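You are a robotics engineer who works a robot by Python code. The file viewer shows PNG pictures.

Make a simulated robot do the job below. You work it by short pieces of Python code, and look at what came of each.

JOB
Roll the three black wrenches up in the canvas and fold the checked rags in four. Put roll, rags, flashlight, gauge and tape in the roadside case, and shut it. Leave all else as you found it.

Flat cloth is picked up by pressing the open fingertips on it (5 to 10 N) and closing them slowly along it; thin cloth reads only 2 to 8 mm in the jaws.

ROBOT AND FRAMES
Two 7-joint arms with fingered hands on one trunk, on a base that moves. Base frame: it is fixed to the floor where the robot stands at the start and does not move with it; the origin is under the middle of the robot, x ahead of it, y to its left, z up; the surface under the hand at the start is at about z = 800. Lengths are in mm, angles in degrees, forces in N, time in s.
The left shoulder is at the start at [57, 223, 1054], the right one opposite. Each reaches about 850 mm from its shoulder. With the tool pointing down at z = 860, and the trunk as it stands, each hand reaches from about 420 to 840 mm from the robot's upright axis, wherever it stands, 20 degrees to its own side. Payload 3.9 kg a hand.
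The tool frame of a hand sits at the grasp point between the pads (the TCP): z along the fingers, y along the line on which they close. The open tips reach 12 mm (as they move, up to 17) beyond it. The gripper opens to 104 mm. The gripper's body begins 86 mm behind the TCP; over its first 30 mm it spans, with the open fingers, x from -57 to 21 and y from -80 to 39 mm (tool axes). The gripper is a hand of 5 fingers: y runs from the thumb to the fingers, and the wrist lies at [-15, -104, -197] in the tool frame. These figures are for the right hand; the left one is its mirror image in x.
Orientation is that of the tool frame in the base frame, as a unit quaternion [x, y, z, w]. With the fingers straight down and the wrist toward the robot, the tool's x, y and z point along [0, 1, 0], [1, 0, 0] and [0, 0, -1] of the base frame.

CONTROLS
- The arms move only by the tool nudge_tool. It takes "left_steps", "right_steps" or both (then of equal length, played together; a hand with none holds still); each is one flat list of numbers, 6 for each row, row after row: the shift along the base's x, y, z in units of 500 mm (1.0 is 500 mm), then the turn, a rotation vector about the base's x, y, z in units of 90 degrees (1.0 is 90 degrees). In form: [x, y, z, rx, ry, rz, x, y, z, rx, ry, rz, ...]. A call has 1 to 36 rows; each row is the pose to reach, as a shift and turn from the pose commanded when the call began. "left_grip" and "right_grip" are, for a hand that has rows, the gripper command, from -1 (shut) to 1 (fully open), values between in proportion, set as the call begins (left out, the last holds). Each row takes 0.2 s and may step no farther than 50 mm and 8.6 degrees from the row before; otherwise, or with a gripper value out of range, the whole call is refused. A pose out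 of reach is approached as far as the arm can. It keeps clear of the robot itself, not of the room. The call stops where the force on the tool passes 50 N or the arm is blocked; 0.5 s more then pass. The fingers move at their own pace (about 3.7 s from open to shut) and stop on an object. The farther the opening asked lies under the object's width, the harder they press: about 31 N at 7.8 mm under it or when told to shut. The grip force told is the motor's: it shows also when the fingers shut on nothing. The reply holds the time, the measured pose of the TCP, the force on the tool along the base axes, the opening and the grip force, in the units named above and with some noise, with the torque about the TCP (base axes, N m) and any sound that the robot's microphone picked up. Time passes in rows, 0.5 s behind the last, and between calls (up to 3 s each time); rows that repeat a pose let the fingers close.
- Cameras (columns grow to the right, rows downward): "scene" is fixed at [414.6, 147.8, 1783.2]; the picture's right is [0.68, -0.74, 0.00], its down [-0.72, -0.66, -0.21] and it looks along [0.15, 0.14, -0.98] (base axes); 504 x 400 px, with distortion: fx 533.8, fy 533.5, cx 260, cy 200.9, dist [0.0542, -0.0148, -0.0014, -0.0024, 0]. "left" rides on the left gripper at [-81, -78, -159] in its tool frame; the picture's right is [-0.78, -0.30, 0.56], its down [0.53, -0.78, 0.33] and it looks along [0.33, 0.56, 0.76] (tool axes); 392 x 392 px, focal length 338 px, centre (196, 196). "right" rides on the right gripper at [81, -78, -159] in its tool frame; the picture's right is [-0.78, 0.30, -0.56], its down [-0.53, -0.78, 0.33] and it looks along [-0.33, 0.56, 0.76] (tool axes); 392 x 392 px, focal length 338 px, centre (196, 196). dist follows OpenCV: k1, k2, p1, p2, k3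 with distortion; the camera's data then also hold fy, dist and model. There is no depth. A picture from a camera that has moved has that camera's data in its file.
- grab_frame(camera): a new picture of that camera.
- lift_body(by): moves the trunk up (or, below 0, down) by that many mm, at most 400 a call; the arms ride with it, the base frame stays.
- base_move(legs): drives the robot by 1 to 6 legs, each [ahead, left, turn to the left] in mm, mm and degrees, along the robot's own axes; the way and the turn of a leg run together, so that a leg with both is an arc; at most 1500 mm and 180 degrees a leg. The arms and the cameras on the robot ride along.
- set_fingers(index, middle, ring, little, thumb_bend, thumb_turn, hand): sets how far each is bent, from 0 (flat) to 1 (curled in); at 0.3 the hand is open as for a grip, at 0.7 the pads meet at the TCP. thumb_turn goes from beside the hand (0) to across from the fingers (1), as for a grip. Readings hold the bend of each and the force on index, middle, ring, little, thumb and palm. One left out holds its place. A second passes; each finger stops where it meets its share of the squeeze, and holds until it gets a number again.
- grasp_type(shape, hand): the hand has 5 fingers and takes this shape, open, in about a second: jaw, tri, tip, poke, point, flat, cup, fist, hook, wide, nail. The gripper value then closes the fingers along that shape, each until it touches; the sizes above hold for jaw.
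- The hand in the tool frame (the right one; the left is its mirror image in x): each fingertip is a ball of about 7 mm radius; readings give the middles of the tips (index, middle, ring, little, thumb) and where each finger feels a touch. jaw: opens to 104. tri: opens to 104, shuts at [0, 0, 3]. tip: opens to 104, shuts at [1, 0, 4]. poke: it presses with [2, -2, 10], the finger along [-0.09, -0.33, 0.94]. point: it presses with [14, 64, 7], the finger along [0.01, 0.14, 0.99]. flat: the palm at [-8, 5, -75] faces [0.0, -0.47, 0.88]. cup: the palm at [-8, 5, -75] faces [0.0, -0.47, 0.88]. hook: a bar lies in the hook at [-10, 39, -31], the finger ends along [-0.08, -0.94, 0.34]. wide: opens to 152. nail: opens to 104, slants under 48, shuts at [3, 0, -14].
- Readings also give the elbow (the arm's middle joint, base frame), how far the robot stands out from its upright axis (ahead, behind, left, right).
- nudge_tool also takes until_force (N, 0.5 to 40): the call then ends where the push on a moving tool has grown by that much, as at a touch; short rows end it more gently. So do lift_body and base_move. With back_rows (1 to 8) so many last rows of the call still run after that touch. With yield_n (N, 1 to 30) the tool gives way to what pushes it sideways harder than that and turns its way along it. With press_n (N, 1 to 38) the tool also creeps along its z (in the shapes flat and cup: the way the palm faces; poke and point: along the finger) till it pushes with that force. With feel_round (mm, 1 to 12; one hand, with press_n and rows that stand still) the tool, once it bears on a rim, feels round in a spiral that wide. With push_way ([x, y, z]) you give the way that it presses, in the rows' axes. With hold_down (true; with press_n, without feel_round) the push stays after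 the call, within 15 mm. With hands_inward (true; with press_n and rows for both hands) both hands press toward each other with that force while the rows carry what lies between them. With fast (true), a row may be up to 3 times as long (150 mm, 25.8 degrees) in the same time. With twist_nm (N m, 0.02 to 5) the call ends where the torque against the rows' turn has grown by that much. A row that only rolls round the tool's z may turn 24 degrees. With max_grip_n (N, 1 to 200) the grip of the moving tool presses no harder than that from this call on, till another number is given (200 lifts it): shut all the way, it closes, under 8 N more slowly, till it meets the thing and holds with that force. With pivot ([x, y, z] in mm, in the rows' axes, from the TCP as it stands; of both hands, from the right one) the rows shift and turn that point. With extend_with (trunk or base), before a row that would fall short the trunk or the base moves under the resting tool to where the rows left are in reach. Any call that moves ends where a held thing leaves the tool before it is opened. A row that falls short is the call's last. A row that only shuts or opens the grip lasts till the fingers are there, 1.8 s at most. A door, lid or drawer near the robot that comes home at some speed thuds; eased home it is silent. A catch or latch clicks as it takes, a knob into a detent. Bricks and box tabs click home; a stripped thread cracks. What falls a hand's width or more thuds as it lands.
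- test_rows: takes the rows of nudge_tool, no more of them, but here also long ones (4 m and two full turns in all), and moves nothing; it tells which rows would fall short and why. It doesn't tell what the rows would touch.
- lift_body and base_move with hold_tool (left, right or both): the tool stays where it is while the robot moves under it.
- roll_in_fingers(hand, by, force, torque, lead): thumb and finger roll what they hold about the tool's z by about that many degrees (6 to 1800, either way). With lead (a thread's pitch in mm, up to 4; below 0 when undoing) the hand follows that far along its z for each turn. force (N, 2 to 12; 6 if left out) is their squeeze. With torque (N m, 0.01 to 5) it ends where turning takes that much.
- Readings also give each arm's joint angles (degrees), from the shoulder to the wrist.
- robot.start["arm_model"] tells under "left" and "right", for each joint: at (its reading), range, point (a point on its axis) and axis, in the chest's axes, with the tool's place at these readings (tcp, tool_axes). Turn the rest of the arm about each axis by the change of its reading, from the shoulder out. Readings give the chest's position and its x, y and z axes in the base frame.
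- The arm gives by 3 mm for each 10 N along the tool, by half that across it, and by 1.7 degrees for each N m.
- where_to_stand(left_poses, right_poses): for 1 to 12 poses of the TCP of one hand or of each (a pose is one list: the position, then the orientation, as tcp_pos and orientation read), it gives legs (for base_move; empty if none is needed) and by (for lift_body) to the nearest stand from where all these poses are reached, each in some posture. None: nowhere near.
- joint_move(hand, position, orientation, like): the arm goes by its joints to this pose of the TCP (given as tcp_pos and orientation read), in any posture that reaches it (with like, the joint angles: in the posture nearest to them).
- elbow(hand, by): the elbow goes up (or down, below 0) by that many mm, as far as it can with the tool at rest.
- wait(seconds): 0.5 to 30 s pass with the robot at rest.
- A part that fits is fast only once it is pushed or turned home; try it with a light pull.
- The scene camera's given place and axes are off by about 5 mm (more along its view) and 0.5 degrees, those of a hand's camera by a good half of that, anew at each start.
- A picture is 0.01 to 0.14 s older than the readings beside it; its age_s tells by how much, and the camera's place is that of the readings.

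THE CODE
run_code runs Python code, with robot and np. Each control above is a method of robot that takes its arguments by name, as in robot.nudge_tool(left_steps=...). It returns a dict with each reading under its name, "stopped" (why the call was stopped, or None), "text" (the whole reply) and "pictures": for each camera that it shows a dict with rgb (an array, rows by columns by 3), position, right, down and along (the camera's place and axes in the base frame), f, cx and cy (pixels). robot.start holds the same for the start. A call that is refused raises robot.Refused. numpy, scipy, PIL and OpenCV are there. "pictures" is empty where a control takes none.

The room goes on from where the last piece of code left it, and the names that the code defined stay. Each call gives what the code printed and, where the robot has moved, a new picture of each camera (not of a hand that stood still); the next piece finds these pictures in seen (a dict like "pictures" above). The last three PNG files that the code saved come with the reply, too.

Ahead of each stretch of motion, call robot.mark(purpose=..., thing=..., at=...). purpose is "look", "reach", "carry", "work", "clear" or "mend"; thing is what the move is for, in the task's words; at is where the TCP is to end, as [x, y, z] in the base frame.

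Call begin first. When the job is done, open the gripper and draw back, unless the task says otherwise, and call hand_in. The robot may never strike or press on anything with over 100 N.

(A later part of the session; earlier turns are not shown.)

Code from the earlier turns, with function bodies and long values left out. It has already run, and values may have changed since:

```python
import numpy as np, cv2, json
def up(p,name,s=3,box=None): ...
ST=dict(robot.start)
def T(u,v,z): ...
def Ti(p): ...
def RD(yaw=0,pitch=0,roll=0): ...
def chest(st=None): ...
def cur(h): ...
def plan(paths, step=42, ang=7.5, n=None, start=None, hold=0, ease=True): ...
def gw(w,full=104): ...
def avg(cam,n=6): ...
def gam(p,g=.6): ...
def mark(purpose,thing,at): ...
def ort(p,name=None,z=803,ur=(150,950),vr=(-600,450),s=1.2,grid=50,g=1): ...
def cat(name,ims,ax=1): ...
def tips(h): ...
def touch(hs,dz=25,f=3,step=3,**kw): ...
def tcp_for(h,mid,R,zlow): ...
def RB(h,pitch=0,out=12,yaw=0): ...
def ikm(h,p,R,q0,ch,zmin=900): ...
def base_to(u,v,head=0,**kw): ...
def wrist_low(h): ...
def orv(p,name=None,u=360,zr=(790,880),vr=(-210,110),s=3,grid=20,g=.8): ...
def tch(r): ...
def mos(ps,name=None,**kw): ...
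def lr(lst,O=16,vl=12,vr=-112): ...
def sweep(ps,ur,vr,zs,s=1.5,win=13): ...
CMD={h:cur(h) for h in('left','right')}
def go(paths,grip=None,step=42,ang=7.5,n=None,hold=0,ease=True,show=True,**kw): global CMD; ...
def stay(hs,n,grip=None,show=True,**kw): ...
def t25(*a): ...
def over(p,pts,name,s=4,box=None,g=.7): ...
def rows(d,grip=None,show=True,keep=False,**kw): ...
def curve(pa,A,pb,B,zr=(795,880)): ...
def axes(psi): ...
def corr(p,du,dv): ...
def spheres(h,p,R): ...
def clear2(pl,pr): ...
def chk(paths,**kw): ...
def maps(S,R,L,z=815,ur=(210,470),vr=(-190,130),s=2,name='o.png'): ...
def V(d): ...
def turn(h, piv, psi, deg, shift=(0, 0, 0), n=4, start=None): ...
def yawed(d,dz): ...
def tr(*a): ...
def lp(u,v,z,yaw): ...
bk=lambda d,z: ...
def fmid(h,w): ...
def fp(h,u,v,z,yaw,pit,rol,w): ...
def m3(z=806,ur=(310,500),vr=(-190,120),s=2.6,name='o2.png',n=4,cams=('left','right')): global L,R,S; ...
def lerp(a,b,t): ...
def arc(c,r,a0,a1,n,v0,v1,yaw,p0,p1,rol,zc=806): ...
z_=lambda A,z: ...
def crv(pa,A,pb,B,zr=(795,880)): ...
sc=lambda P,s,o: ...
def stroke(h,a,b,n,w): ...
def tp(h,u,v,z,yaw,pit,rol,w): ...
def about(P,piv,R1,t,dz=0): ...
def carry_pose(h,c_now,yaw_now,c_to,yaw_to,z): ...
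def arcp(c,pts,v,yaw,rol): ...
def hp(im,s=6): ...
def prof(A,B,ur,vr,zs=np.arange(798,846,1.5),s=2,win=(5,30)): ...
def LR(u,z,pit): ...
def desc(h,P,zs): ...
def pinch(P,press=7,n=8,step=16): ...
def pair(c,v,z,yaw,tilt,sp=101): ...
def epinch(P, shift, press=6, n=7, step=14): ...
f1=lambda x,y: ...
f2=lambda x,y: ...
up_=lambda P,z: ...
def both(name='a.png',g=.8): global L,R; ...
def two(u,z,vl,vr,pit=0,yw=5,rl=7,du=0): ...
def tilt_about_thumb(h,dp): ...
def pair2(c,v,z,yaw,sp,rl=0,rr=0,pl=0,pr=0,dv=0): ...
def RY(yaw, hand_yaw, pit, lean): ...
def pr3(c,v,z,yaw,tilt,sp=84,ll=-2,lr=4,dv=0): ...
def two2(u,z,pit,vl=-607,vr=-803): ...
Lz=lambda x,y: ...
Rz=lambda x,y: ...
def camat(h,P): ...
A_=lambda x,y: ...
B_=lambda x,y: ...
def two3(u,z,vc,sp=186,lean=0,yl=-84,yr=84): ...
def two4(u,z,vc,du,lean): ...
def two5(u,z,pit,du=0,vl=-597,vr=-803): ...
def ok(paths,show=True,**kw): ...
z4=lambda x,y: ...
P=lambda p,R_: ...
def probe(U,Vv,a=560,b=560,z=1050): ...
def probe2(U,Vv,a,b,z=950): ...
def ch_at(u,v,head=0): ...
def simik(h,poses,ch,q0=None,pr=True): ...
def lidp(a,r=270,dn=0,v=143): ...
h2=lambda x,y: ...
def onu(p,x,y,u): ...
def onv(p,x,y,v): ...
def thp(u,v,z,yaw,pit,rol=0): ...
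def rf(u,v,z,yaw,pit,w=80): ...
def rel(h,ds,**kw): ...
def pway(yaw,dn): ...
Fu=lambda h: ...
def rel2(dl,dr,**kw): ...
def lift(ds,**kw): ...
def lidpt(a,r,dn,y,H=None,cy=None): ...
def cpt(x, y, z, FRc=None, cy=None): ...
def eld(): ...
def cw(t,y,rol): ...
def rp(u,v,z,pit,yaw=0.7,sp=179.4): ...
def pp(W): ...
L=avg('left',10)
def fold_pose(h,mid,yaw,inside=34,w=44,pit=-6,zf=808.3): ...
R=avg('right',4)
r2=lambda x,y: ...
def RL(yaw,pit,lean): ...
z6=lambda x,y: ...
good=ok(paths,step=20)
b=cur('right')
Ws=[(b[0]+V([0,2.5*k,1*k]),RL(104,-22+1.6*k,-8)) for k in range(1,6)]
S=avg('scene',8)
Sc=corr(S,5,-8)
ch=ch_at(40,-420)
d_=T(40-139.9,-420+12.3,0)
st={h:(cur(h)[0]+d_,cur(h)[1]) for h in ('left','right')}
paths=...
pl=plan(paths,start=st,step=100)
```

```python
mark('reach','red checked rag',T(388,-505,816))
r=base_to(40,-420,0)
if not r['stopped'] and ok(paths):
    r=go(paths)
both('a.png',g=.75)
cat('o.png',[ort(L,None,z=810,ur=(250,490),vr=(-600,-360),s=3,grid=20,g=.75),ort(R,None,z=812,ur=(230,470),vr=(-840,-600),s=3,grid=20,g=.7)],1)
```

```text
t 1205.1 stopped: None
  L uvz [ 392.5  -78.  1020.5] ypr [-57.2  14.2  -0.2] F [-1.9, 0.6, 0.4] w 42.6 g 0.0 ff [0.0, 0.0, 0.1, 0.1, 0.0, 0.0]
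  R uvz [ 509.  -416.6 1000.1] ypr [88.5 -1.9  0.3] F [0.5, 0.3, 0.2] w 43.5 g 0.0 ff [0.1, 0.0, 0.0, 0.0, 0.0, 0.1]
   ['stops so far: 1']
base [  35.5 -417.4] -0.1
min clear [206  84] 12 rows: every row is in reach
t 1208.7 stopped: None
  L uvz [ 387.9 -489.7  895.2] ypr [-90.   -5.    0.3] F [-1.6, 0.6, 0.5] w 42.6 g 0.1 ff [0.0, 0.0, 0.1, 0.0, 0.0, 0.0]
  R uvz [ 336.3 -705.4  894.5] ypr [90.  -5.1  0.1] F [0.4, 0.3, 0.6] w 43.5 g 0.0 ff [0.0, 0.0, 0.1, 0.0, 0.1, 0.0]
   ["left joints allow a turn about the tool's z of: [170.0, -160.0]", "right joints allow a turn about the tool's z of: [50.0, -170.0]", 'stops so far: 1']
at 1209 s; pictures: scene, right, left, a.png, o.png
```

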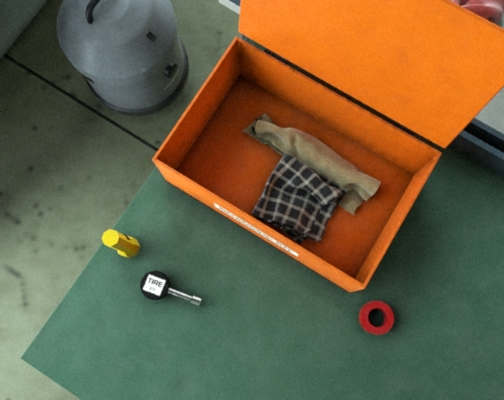

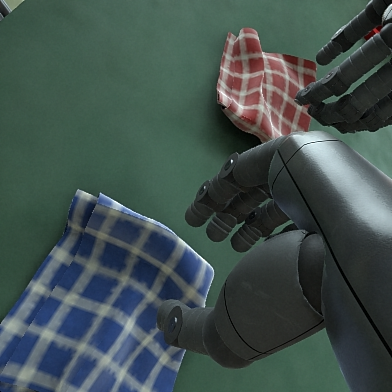

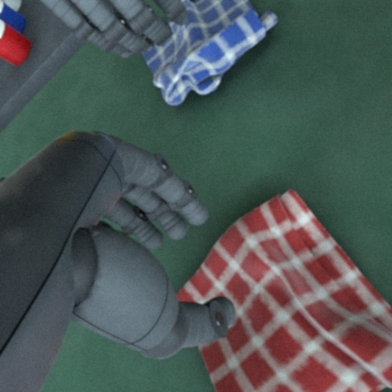

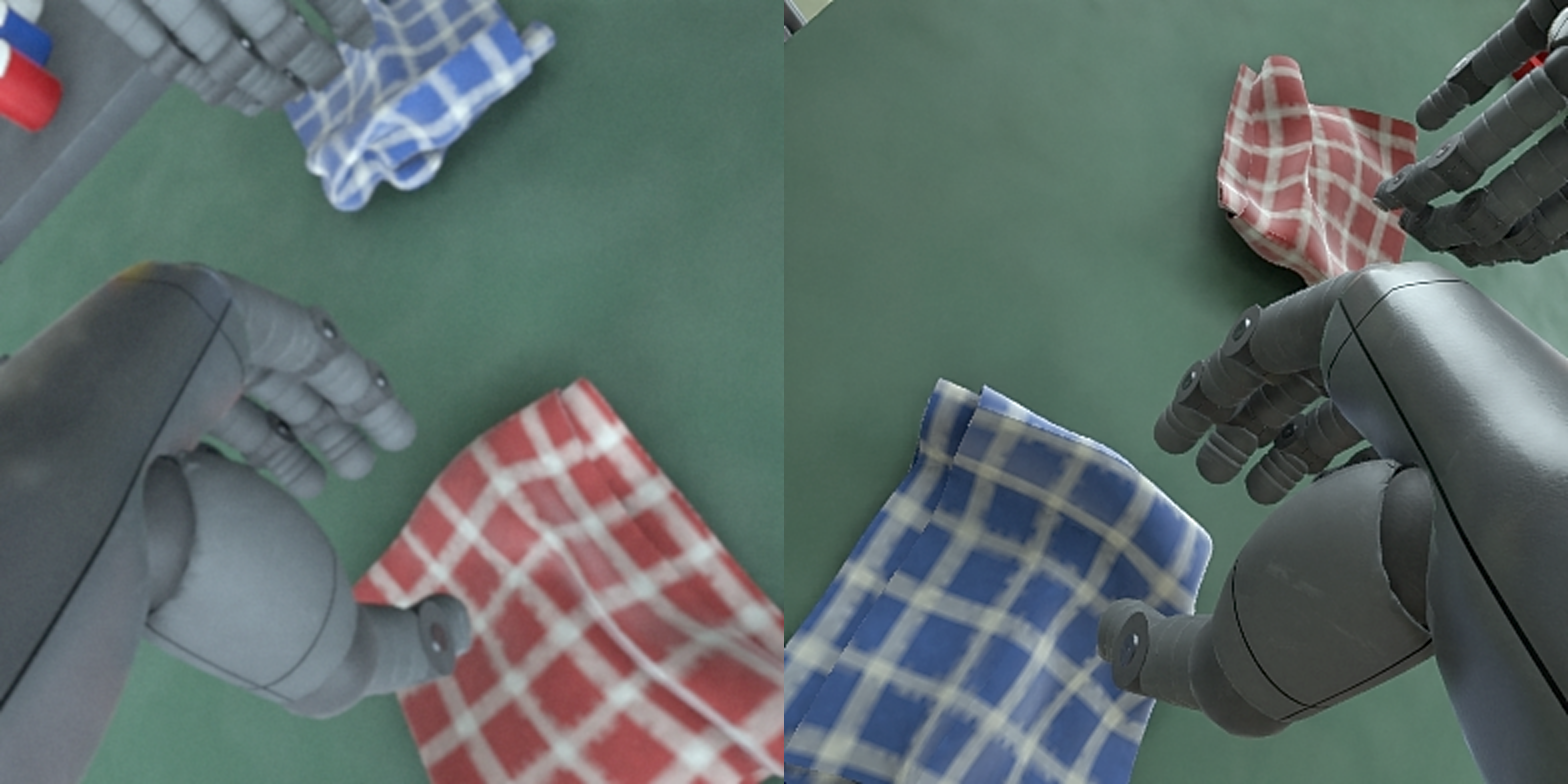

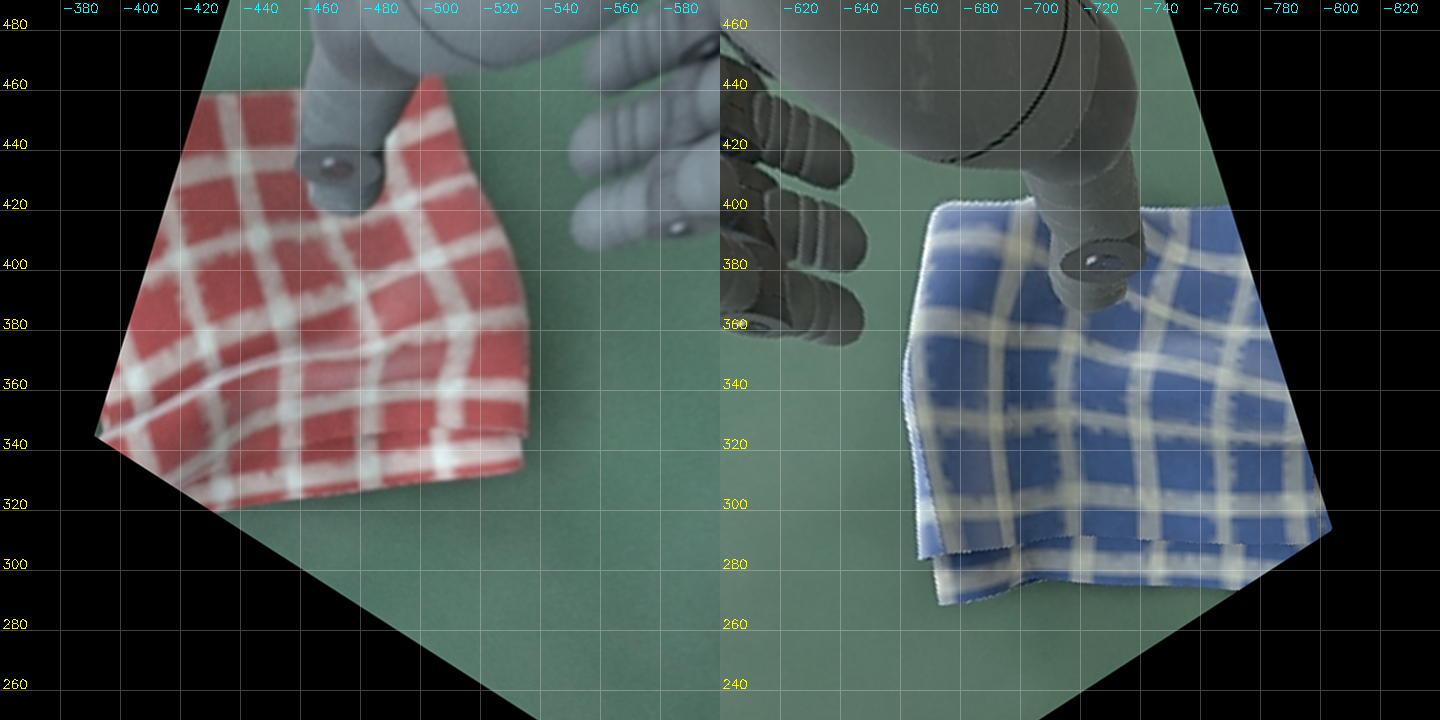

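```python
Pr,shr=fold_pose('left',(394,-526),-81,inside=36)
Pb,shb=fold_pose('right',(340,-671),90,inside=36)
print(Ti(Pr[0]),Ti(Pb[0]),clear2(Pr,cur('right')))
if min(clear2(Pr,cur('right')))>=10:
    r=epinch({'left':Pr},{'left':shr},press=4)
    print(ST['left_fingertips'])
    CMD['left']=a=cur('left')
    paths={'left':[(a[0]+V([-1,10,25]),a[1]),(a[0]+V([-4,30,58]),a[1])],'right':[(Pb[0]+V([0,-15,55]),Pb[1]),up_(Pb,34)]}
    mark('reach','blue checked rag',Pb[0])
    if ok(paths,step=16): r=go(paths,step=16)
    print(ST['left_fingertips'][4])
both('a.png',g=.75)
```

```text
[ 393.1 -520.7  815.5] [ 340.4 -677.   815.4] (144, 80)
left [[391.1, -551.1, 808.1], [408.5, -547.7, 807.9], [388.0, -491.2, 814.9]]
t 1213.9 stopped: None
  L uvz [ 389.7 -498.4  814.6] ypr [-80.9  -6.2  -0.3] F [-1.5, 1.1, 4.5] w 0.0 g 30.7 ff [0.0, 0.1, 0.0, 0.1, 0.0, 0.0]
  R uvz [ 336.  -705.2  894.6] ypr [90.  -5.1  0.1] F [0.2, 0.3, 0.4] w 43.5 g 0.2 ff [0.0, 0.1, 0.1, 0.0, 0.0, 0.1]
   ["left joints allow a turn about the tool's z of: [170.0, -90.0]", 'stops so far: 1']
[[-5.2, 4.2, 4.1], [10.2, 2.9, 4.2], [28.1, 0.8, 1.1], [41.9, 2.2, -13.2], [-0.1, -11.3, 4.1]]
min clear [165  76] 6 rows: every row is in reach
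t 1215.6 stopped: None
  L uvz [ 385.5 -468.8  871.1] ypr [-80.9  -6.1  -0.4] F [-1.6, 0.5, -0.1] w 0.0 g 31.4 ff [0.0, 0.0, 0.1, 0.0, 0.1, 0.0]
  R uvz [ 340.6 -676.4  849.9] ypr [90.  -5.7 -0.2] F [0.1, 0.3, 0.3] w 43.5 g 0.1 ff [0.1, 0.1, 0.1, 0.0, 0.0, 0.0]
   ["left joints allow a turn about the tool's z of: [180.0, -150.0]", "right joints allow a turn about the tool's z of: [60.0, -180.0]", 'stops so far: 1']
[-1.0, -10.5, 3.4]
at 1216 s; pictures: scene, right, left, a.png
```

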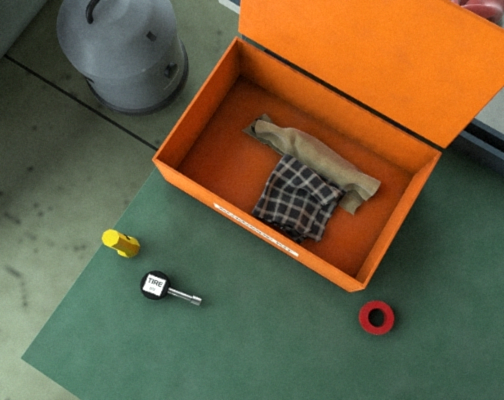

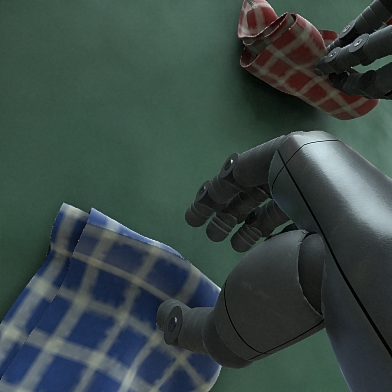

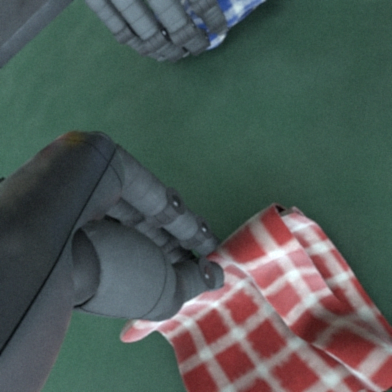

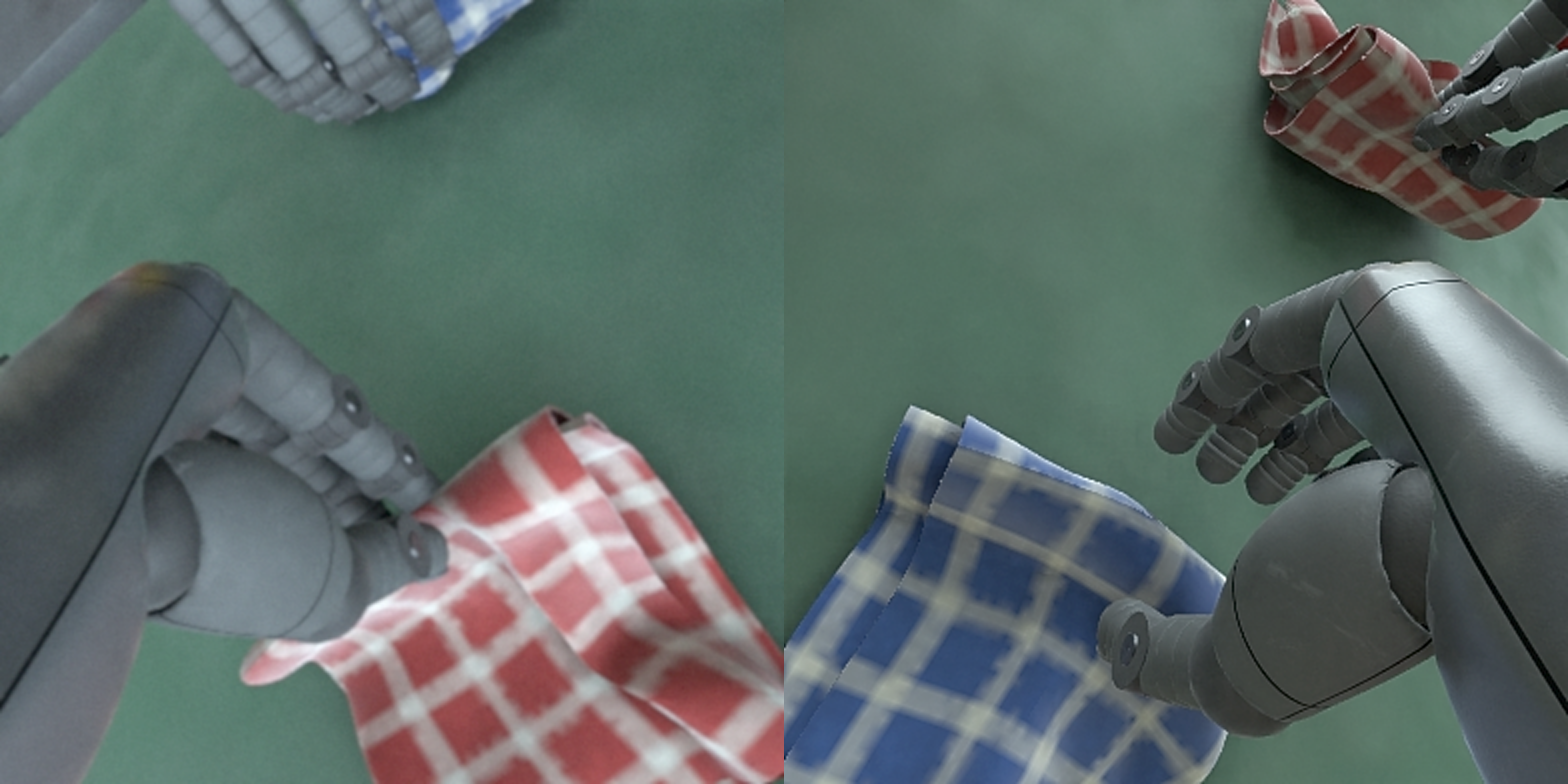

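```python
import inspect
print(Pb, shb)
print(Ti(cur('left')[0]), Ti(cur('right')[0]))
both('a.png',1.0)
S=avg('scene',3)
from PIL import Image
Image.fromarray(np.clip(S['rgb'],0,255).astype(np.uint8)).resize((1260,1000),Image.BICUBIC).save('s.png')
```

```text
(array([ 456. , -605.3,  815.4]), Rotation.from_matrix(array([[-1. , -0.2,  0. ],
                            [-0.2,  1. , -0.1],
                            [ 0. , -0.1, -1. ]]))) [  3.9 -21.6   0. ]
[ 385.5 -468.8  871.1] [ 340.6 -676.4  849.9]
at 1216 s; pictures: a.png, s.png
```

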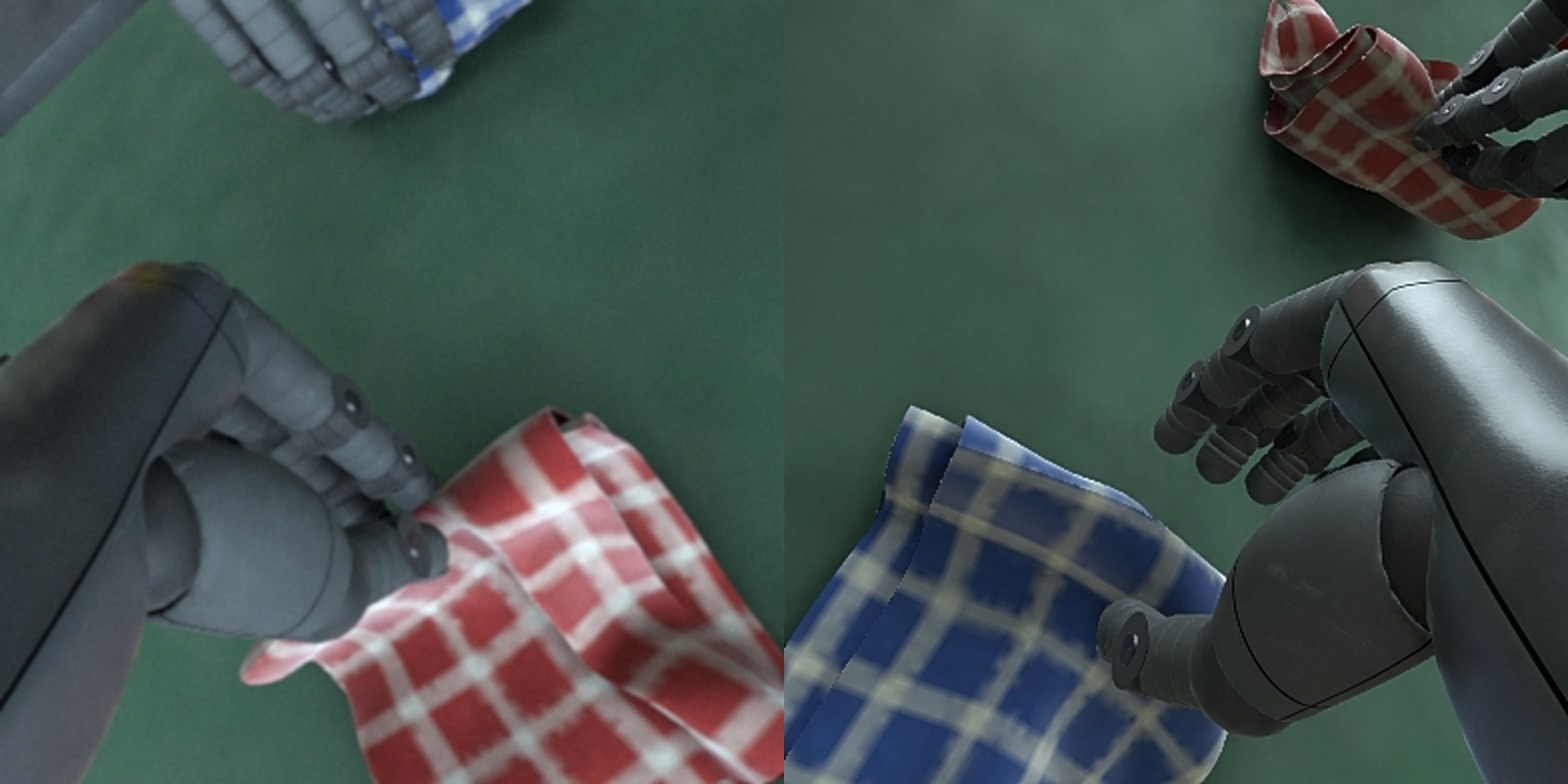

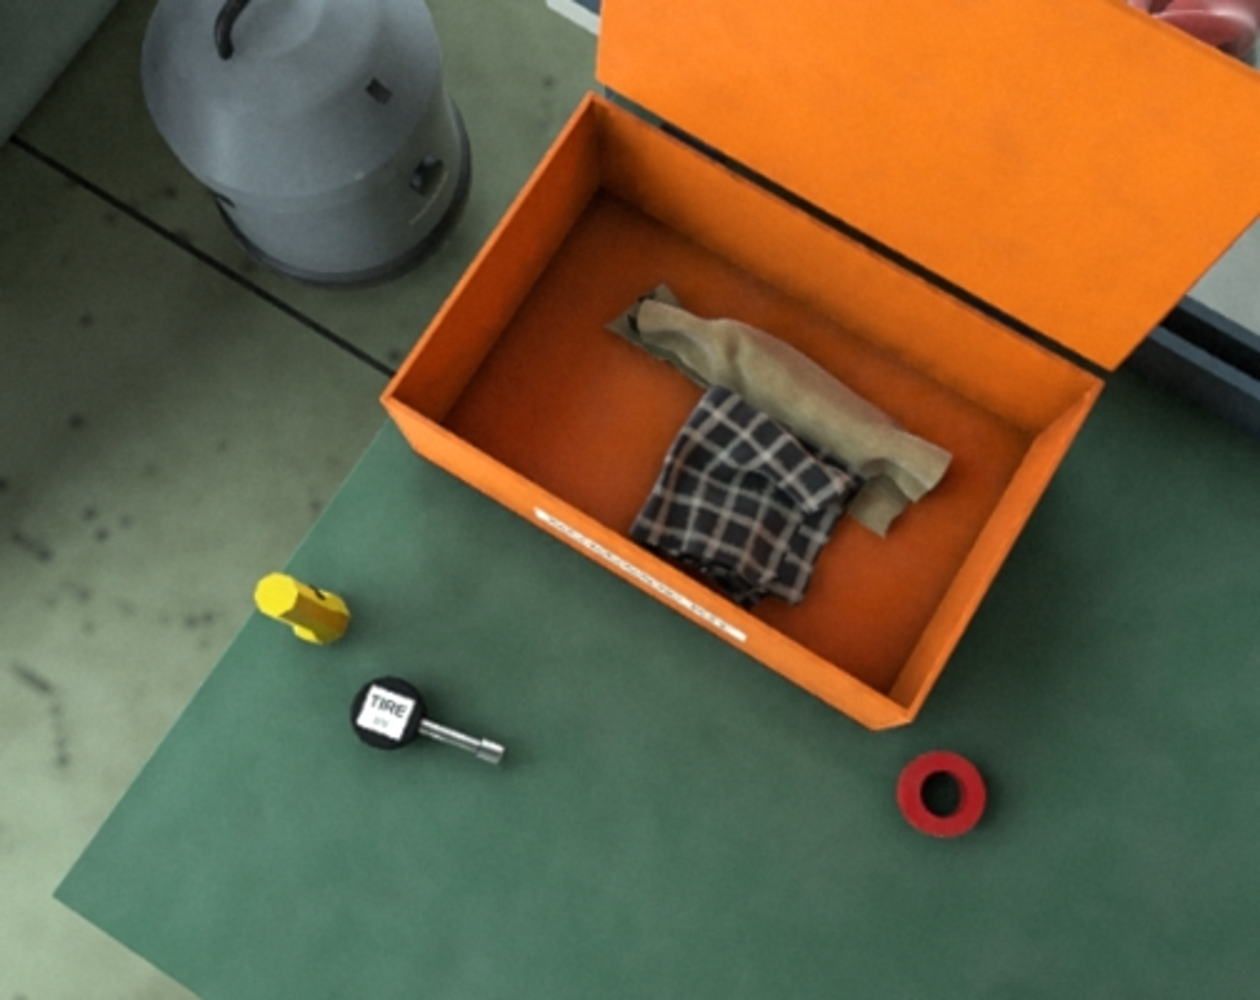

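```python
mark('reach','blue checked rag',Pb[0])
r=epinch({'right':Pb},{'right':shb},press=4)
CMD['right']=cur('right')
print(tips('right').round(1), ST['right_width'])
print(np.array(ST['right_fingertips']))
p,Rr=cur('right');q=Ti(p);print(q)
mark('carry','blue checked rag',T(q[0],q[1]-27,871))
r=go({'right':[(T(q[0],q[1]-8,q[2]+20),Rr),(T(q[0],q[1]-27,871),Rr)]},step=16)
print(np.array(ST['right_fingertips']))
both('a.png',1.0)
```

```text
right [[334.5, -649.2, 807.8], [350.8, -649.8, 809.1], [339.4, -707.4, 814.2]]
t 1219.7 stopped: None
  L uvz [ 385.  -469.   871.2] ypr [-80.9  -6.1  -0.4] F [-1.5, 0.6, -0.1] w 0.0 g 30.9 ff [0.0, 0.0, 0.1, 0.0, 0.1, 0.0]
  R uvz [ 339.8 -700.3  815.7] ypr [89.9 -6.3 -0.1] F [0.3, 0.0, 5.1] w 2.3 g 31.3 ff [0.0, 0.1, 0.0, 0.0, 0.0, 0.1]
   ["right joints allow a turn about the tool's z of: [170.0, -170.0]", 'stops so far: 1']
[[ 332.6 -697.5  811.8]
 [ 349.8 -694.3  810.2]
 [ 367.1 -700.2  816.1]
 [ 383.1 -697.   828.6]
 [ 339.7 -719.2  814. ]] 2.3
[[  7.2   3.2   3.6]
 [-10.    6.6   4.8]
 [-27.3   0.1  -0.4]
 [-43.4   2.  -13.1]
 [  0.  -18.6   3.8]]
[ 339.8 -700.3  815.7]
t 1221.4 stopped: None
  L uvz [ 385.2 -468.9  871.2] ypr [-80.9  -6.1  -0.4] F [-1.6, 0.6, 0.2] w 0.0 g 30.5 ff [0.0, 0.0, 0.0, 0.0, 0.0, 0.0]
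  R uvz [ 340.3 -726.5  869.2] ypr [90.  -6.1 -0.1] F [0.2, 0.4, 0.2] w 0.0 g 30.6 ff [0.1, 0.0, 0.0, 0.0, 0.0, 0.0]
   ["right joints allow a turn about the tool's z of: [70.0, -160.0]", 'stops so far: 1']
[[  7.2   3.2   3.6]
 [ -7.2   3.5   3.9]
 [-27.3   0.1  -0.4]
 [-43.4   2.  -13.1]
 [  1.9 -11.9   2.9]]
at 1221 s; pictures: scene, right, a.png
```

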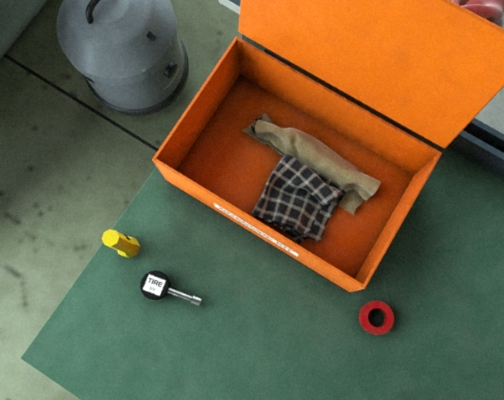

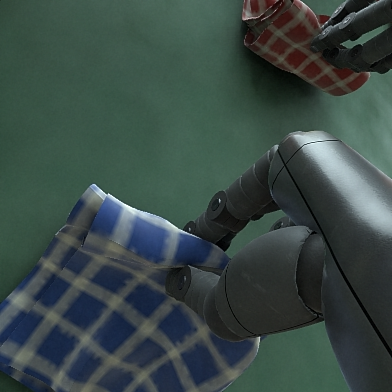

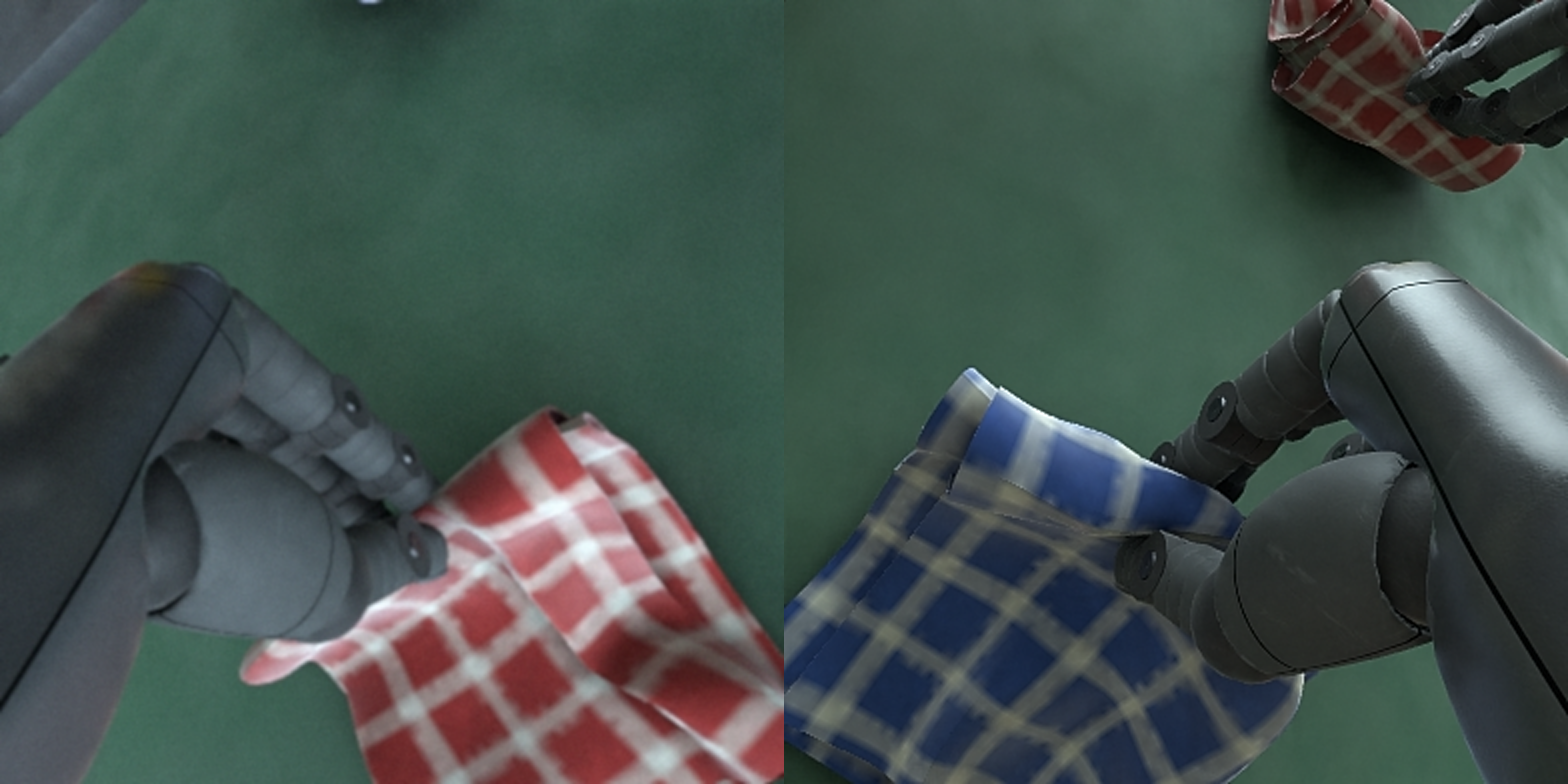

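```python
du,dv=138-35.5,-10+417
pl={'left':[(T(385,-455,935),RD(-81,-6,0)),(T(420,-380,1020),RL(-90,-8,0)),(T(627-du,296-dv,1085),RL(-108,-10,-4))],
    'right':[(T(340,-735,935),RD(90,-6,0)),(T(390,-650,1020),RL(97,-8,0)),(T(627-du,40-dv,1085),RL(112,-10,-4))]}
print(ok(pl))
ch=ch_at(138,-10)
print(simik('left',[(T(627,296,1085),RL(-108,-10,-4)),(T(627,296,936),RL(-110,-10,-4)),(T(628,288,915),RL(-110,-10,-4)),(T(634,255,880),RL(-110,-20,-4)),(T(640,216,849),RL(-106,-22,-6)),(T(643,185,830),RL(-104,-22,-8))],ch))
```

```text
min clear [241  98] 14 rows: every row is in reach
True
[ 627.  296. 1085.] q [  84.   47.  -49.   75.  102. -113.  -74.] err 0.0 0.0 elbow [ 397.  435. 1148.] wrist [ 647.  357. 1299.] d 524
[627. 296. 936.] q [ 67.  50. -53.  80.  97. -98. -84.] err 0.0 0.0 elbow [ 369.  448. 1086.] wrist [ 650.  355. 1151.] d 509
[628. 288. 915.] q [ 65.  49. -53.  80.  95. -96. -84.] err 0.0 0.0 elbow [ 369.  445. 1077.] wrist [ 651.  347. 1130.] d 509
[634. 255. 880.] q [ 64.  45. -58.  85.  84. -91. -76.] err 0.0 0.0 elbow [ 382.  427. 1064.] wrist [ 643.  279. 1102.] d 490
[640. 216. 849.] q [ 62.  41. -61.  87.  77. -86. -68.] err 0.0 0.0 elbow [ 391.  408. 1046.] wrist [ 637.  234. 1072.] d 485
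[643. 185. 830.] q [ 60.  37. -62.  87.  73. -82. -63.] err 0.0 0.0 elbow [ 396.  393. 1034.] wrist [ 632.  204. 1053.] d 484
[array([  83.9,   46.6,  -49.3,   75.1,  101.5, -113. ,  -74.4]), array([ 67.1,  49.9, -52.5,  79.7,  96.6, -98.1, -84. ]), array([ 65.2,  49.1, -53.3,  79.8,  95.4, -95.7, -84.3]), array([ 64.2,  45. , -58.4,  85.4,  83.9, -91.3, -76.1]), array([ 61.9,  40.7, -60.7,  86.9,  77. , -85.9, -67.8]), array([ 60.3,  37.5, -62. ,  87.4,  72.7, -82.3, -63. ])]
at 1221 s; pictures: scene
```

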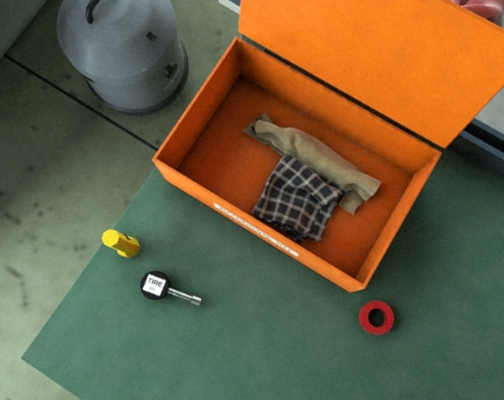

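```python
mark('carry','red and blue checked rags',T(627-du,296-dv,1085))
r=go(pl,step=30)
print(np.array(ST['left_fingertips'])[[0,1,4]],np.array(ST['right_fingertips'])[[0,1,4]]);eld()
both('a.png',1.0)
S=avg('scene',3)
Image.fromarray(S['rgb']).resize((1260,1000),Image.BICUBIC).save('s.png')
```

```text
t 1226.3 stopped: None
  L uvz [ 526.  -110.6 1084.7] ypr [-108.1  -11.1    4. ] F [-2.0, 1.0, -0.2] w 0.0 g 31.0 ff [0.1, 0.0, 0.0, 0.1, 0.0, 0.0]
  R uvz [ 524.3 -366.8 1084.8] ypr [111.9 -11.6  -3.5] F [0.4, 0.3, 0.3] w 0.0 g 30.9 ff [0.1, 0.1, 0.0, 0.0, 0.0, 0.1]
   ["left joints allow a turn about the tool's z of: [90.0, -240.0]", "right joints allow a turn about the tool's z of: [180.0, -40.0]", 'stops so far: 1']
[[ -5.9   5.    5. ]
 [ 12.1   2.9   4.8]
 [ -1.  -10.5   3.4]] [[  6.    3.4   3.2]
 [-10.    3.1   3.9]
 [  1.9 -11.9   2.9]]
left elbow [ 287.   41. 1169.] to flashlight 387 [90.3, 49.5, -60.5, 76.0, 107.8, -107.8, -74.8]
at 1229 s; pictures: scene, right, left, a.png, s.png
```

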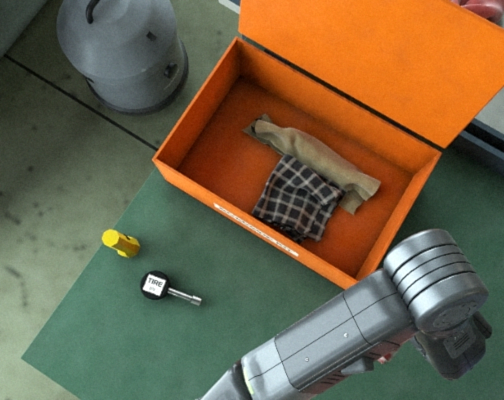

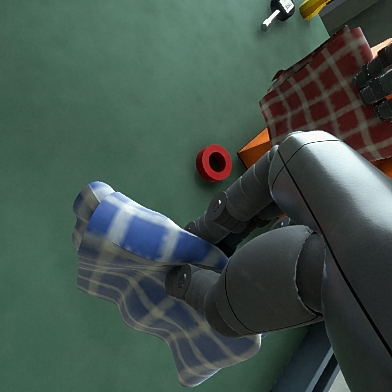

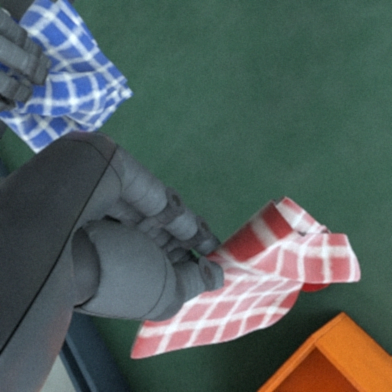

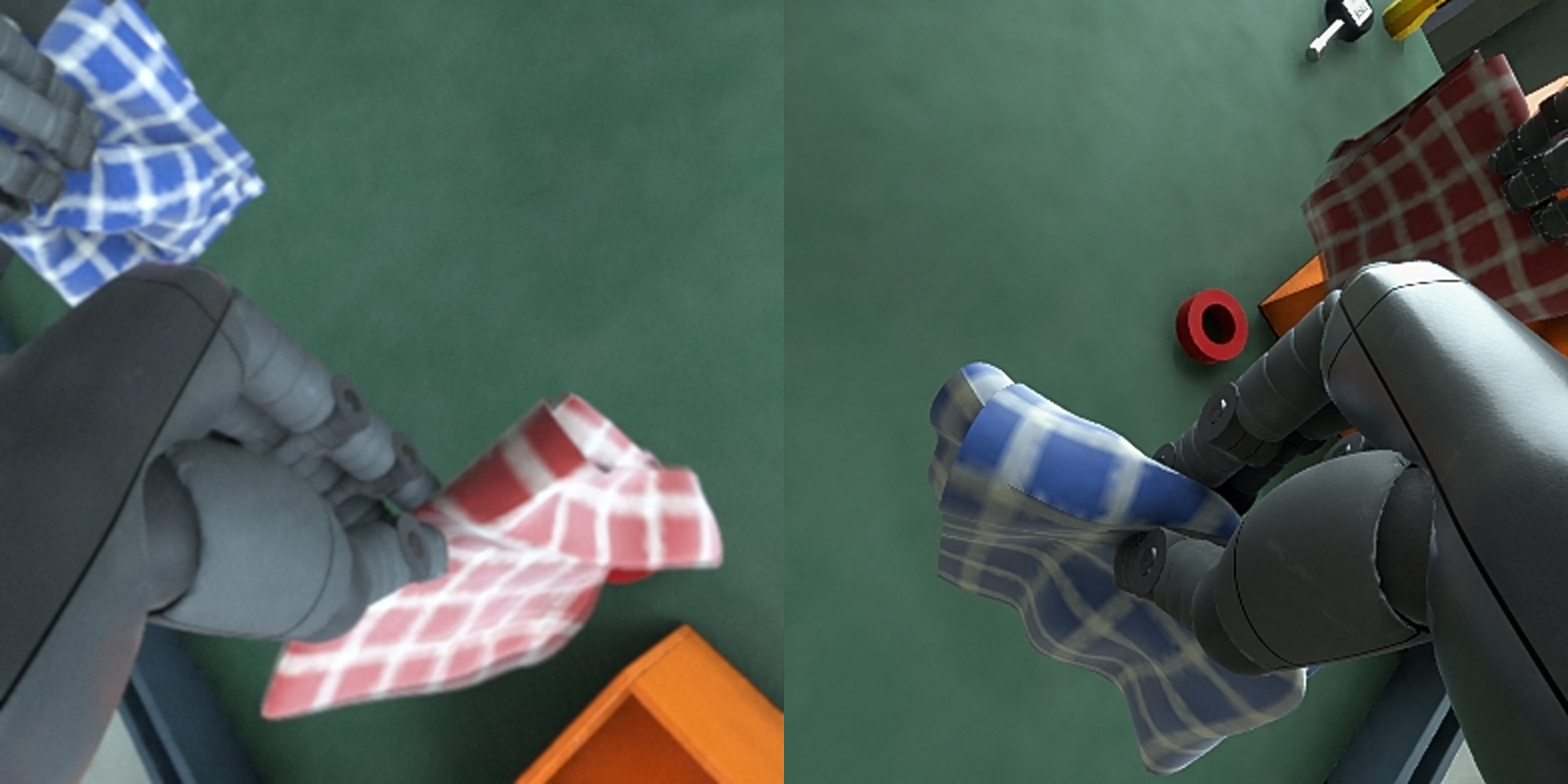

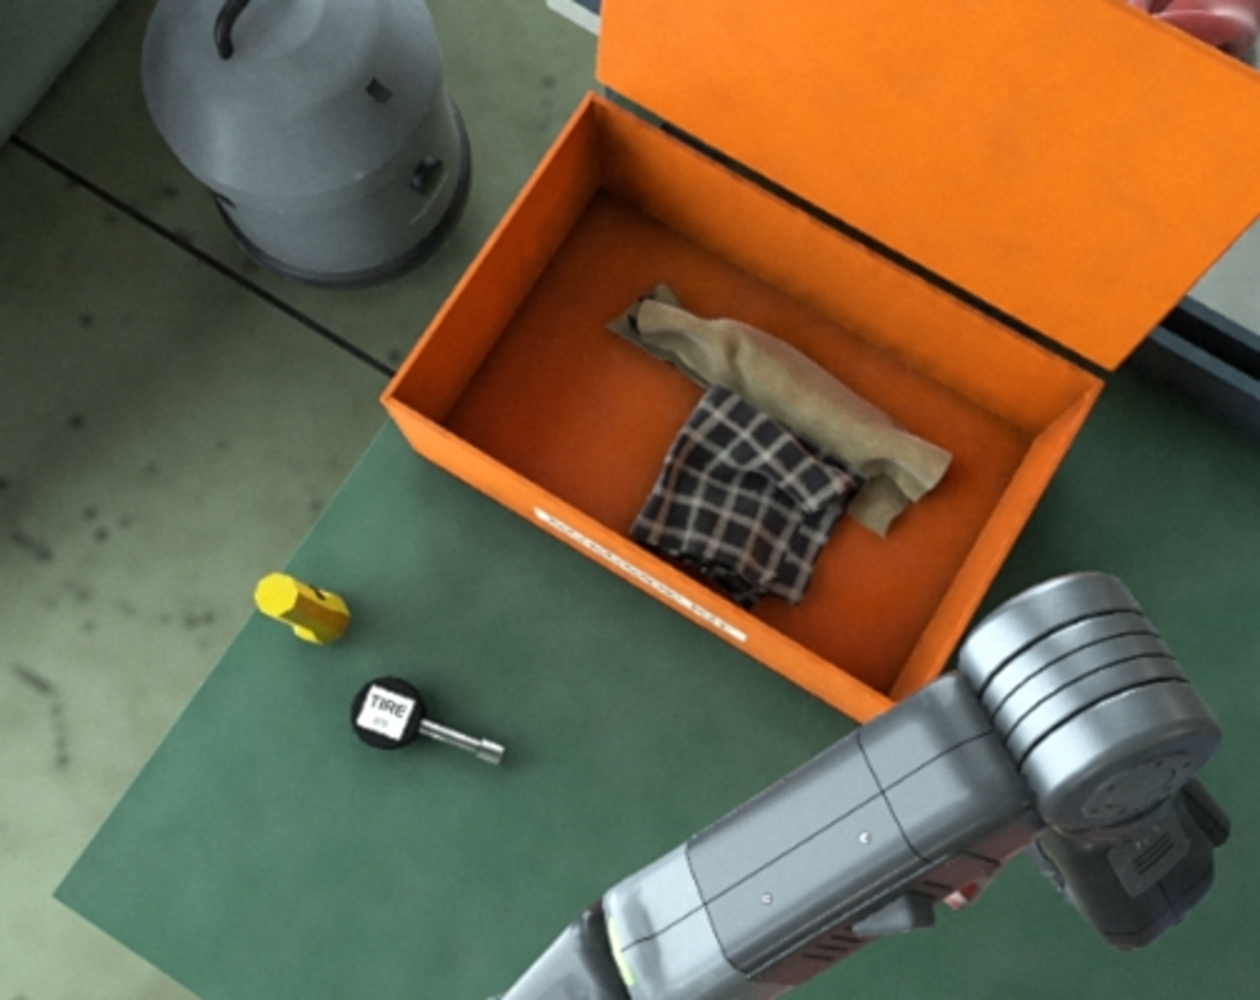

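```python
mark('carry','red and blue checked rags',T(627,296,1085))
r=base_to(138,-10);eld()
both('a.png',1.0)
S=avg('scene',3)
Image.fromarray(S['rgb']).resize((1260,1000),Image.BICUBIC).save('s.png')
```

```text
t 1232.8 stopped: None
  L uvz [ 632.6  291.6 1083.6] ypr [-108.4  -11.     3.8] F [-1.9, 0.9, 0.1] w 0.0 g 30.9 ff [0.0, 0.0, 0.1, 0.1, 0.0, 0.1]
  R uvz [ 629.5   34.7 1084.5] ypr [111.6 -11.7  -3.5] F [0.5, 0.4, 0.3] w 0.0 g 31.2 ff [0.0, 0.0, 0.0, 0.0, 0.0, 0.0]
   ['stops so far: 1']
base [145.8 -15.3] -0.3
left elbow [ 395.  444. 1168.] to flashlight 254 [90.2, 49.6, -60.5, 76.1, 107.8, -107.7, -74.8]
at 1236 s; pictures: scene, right, left, a.png, s.png
```

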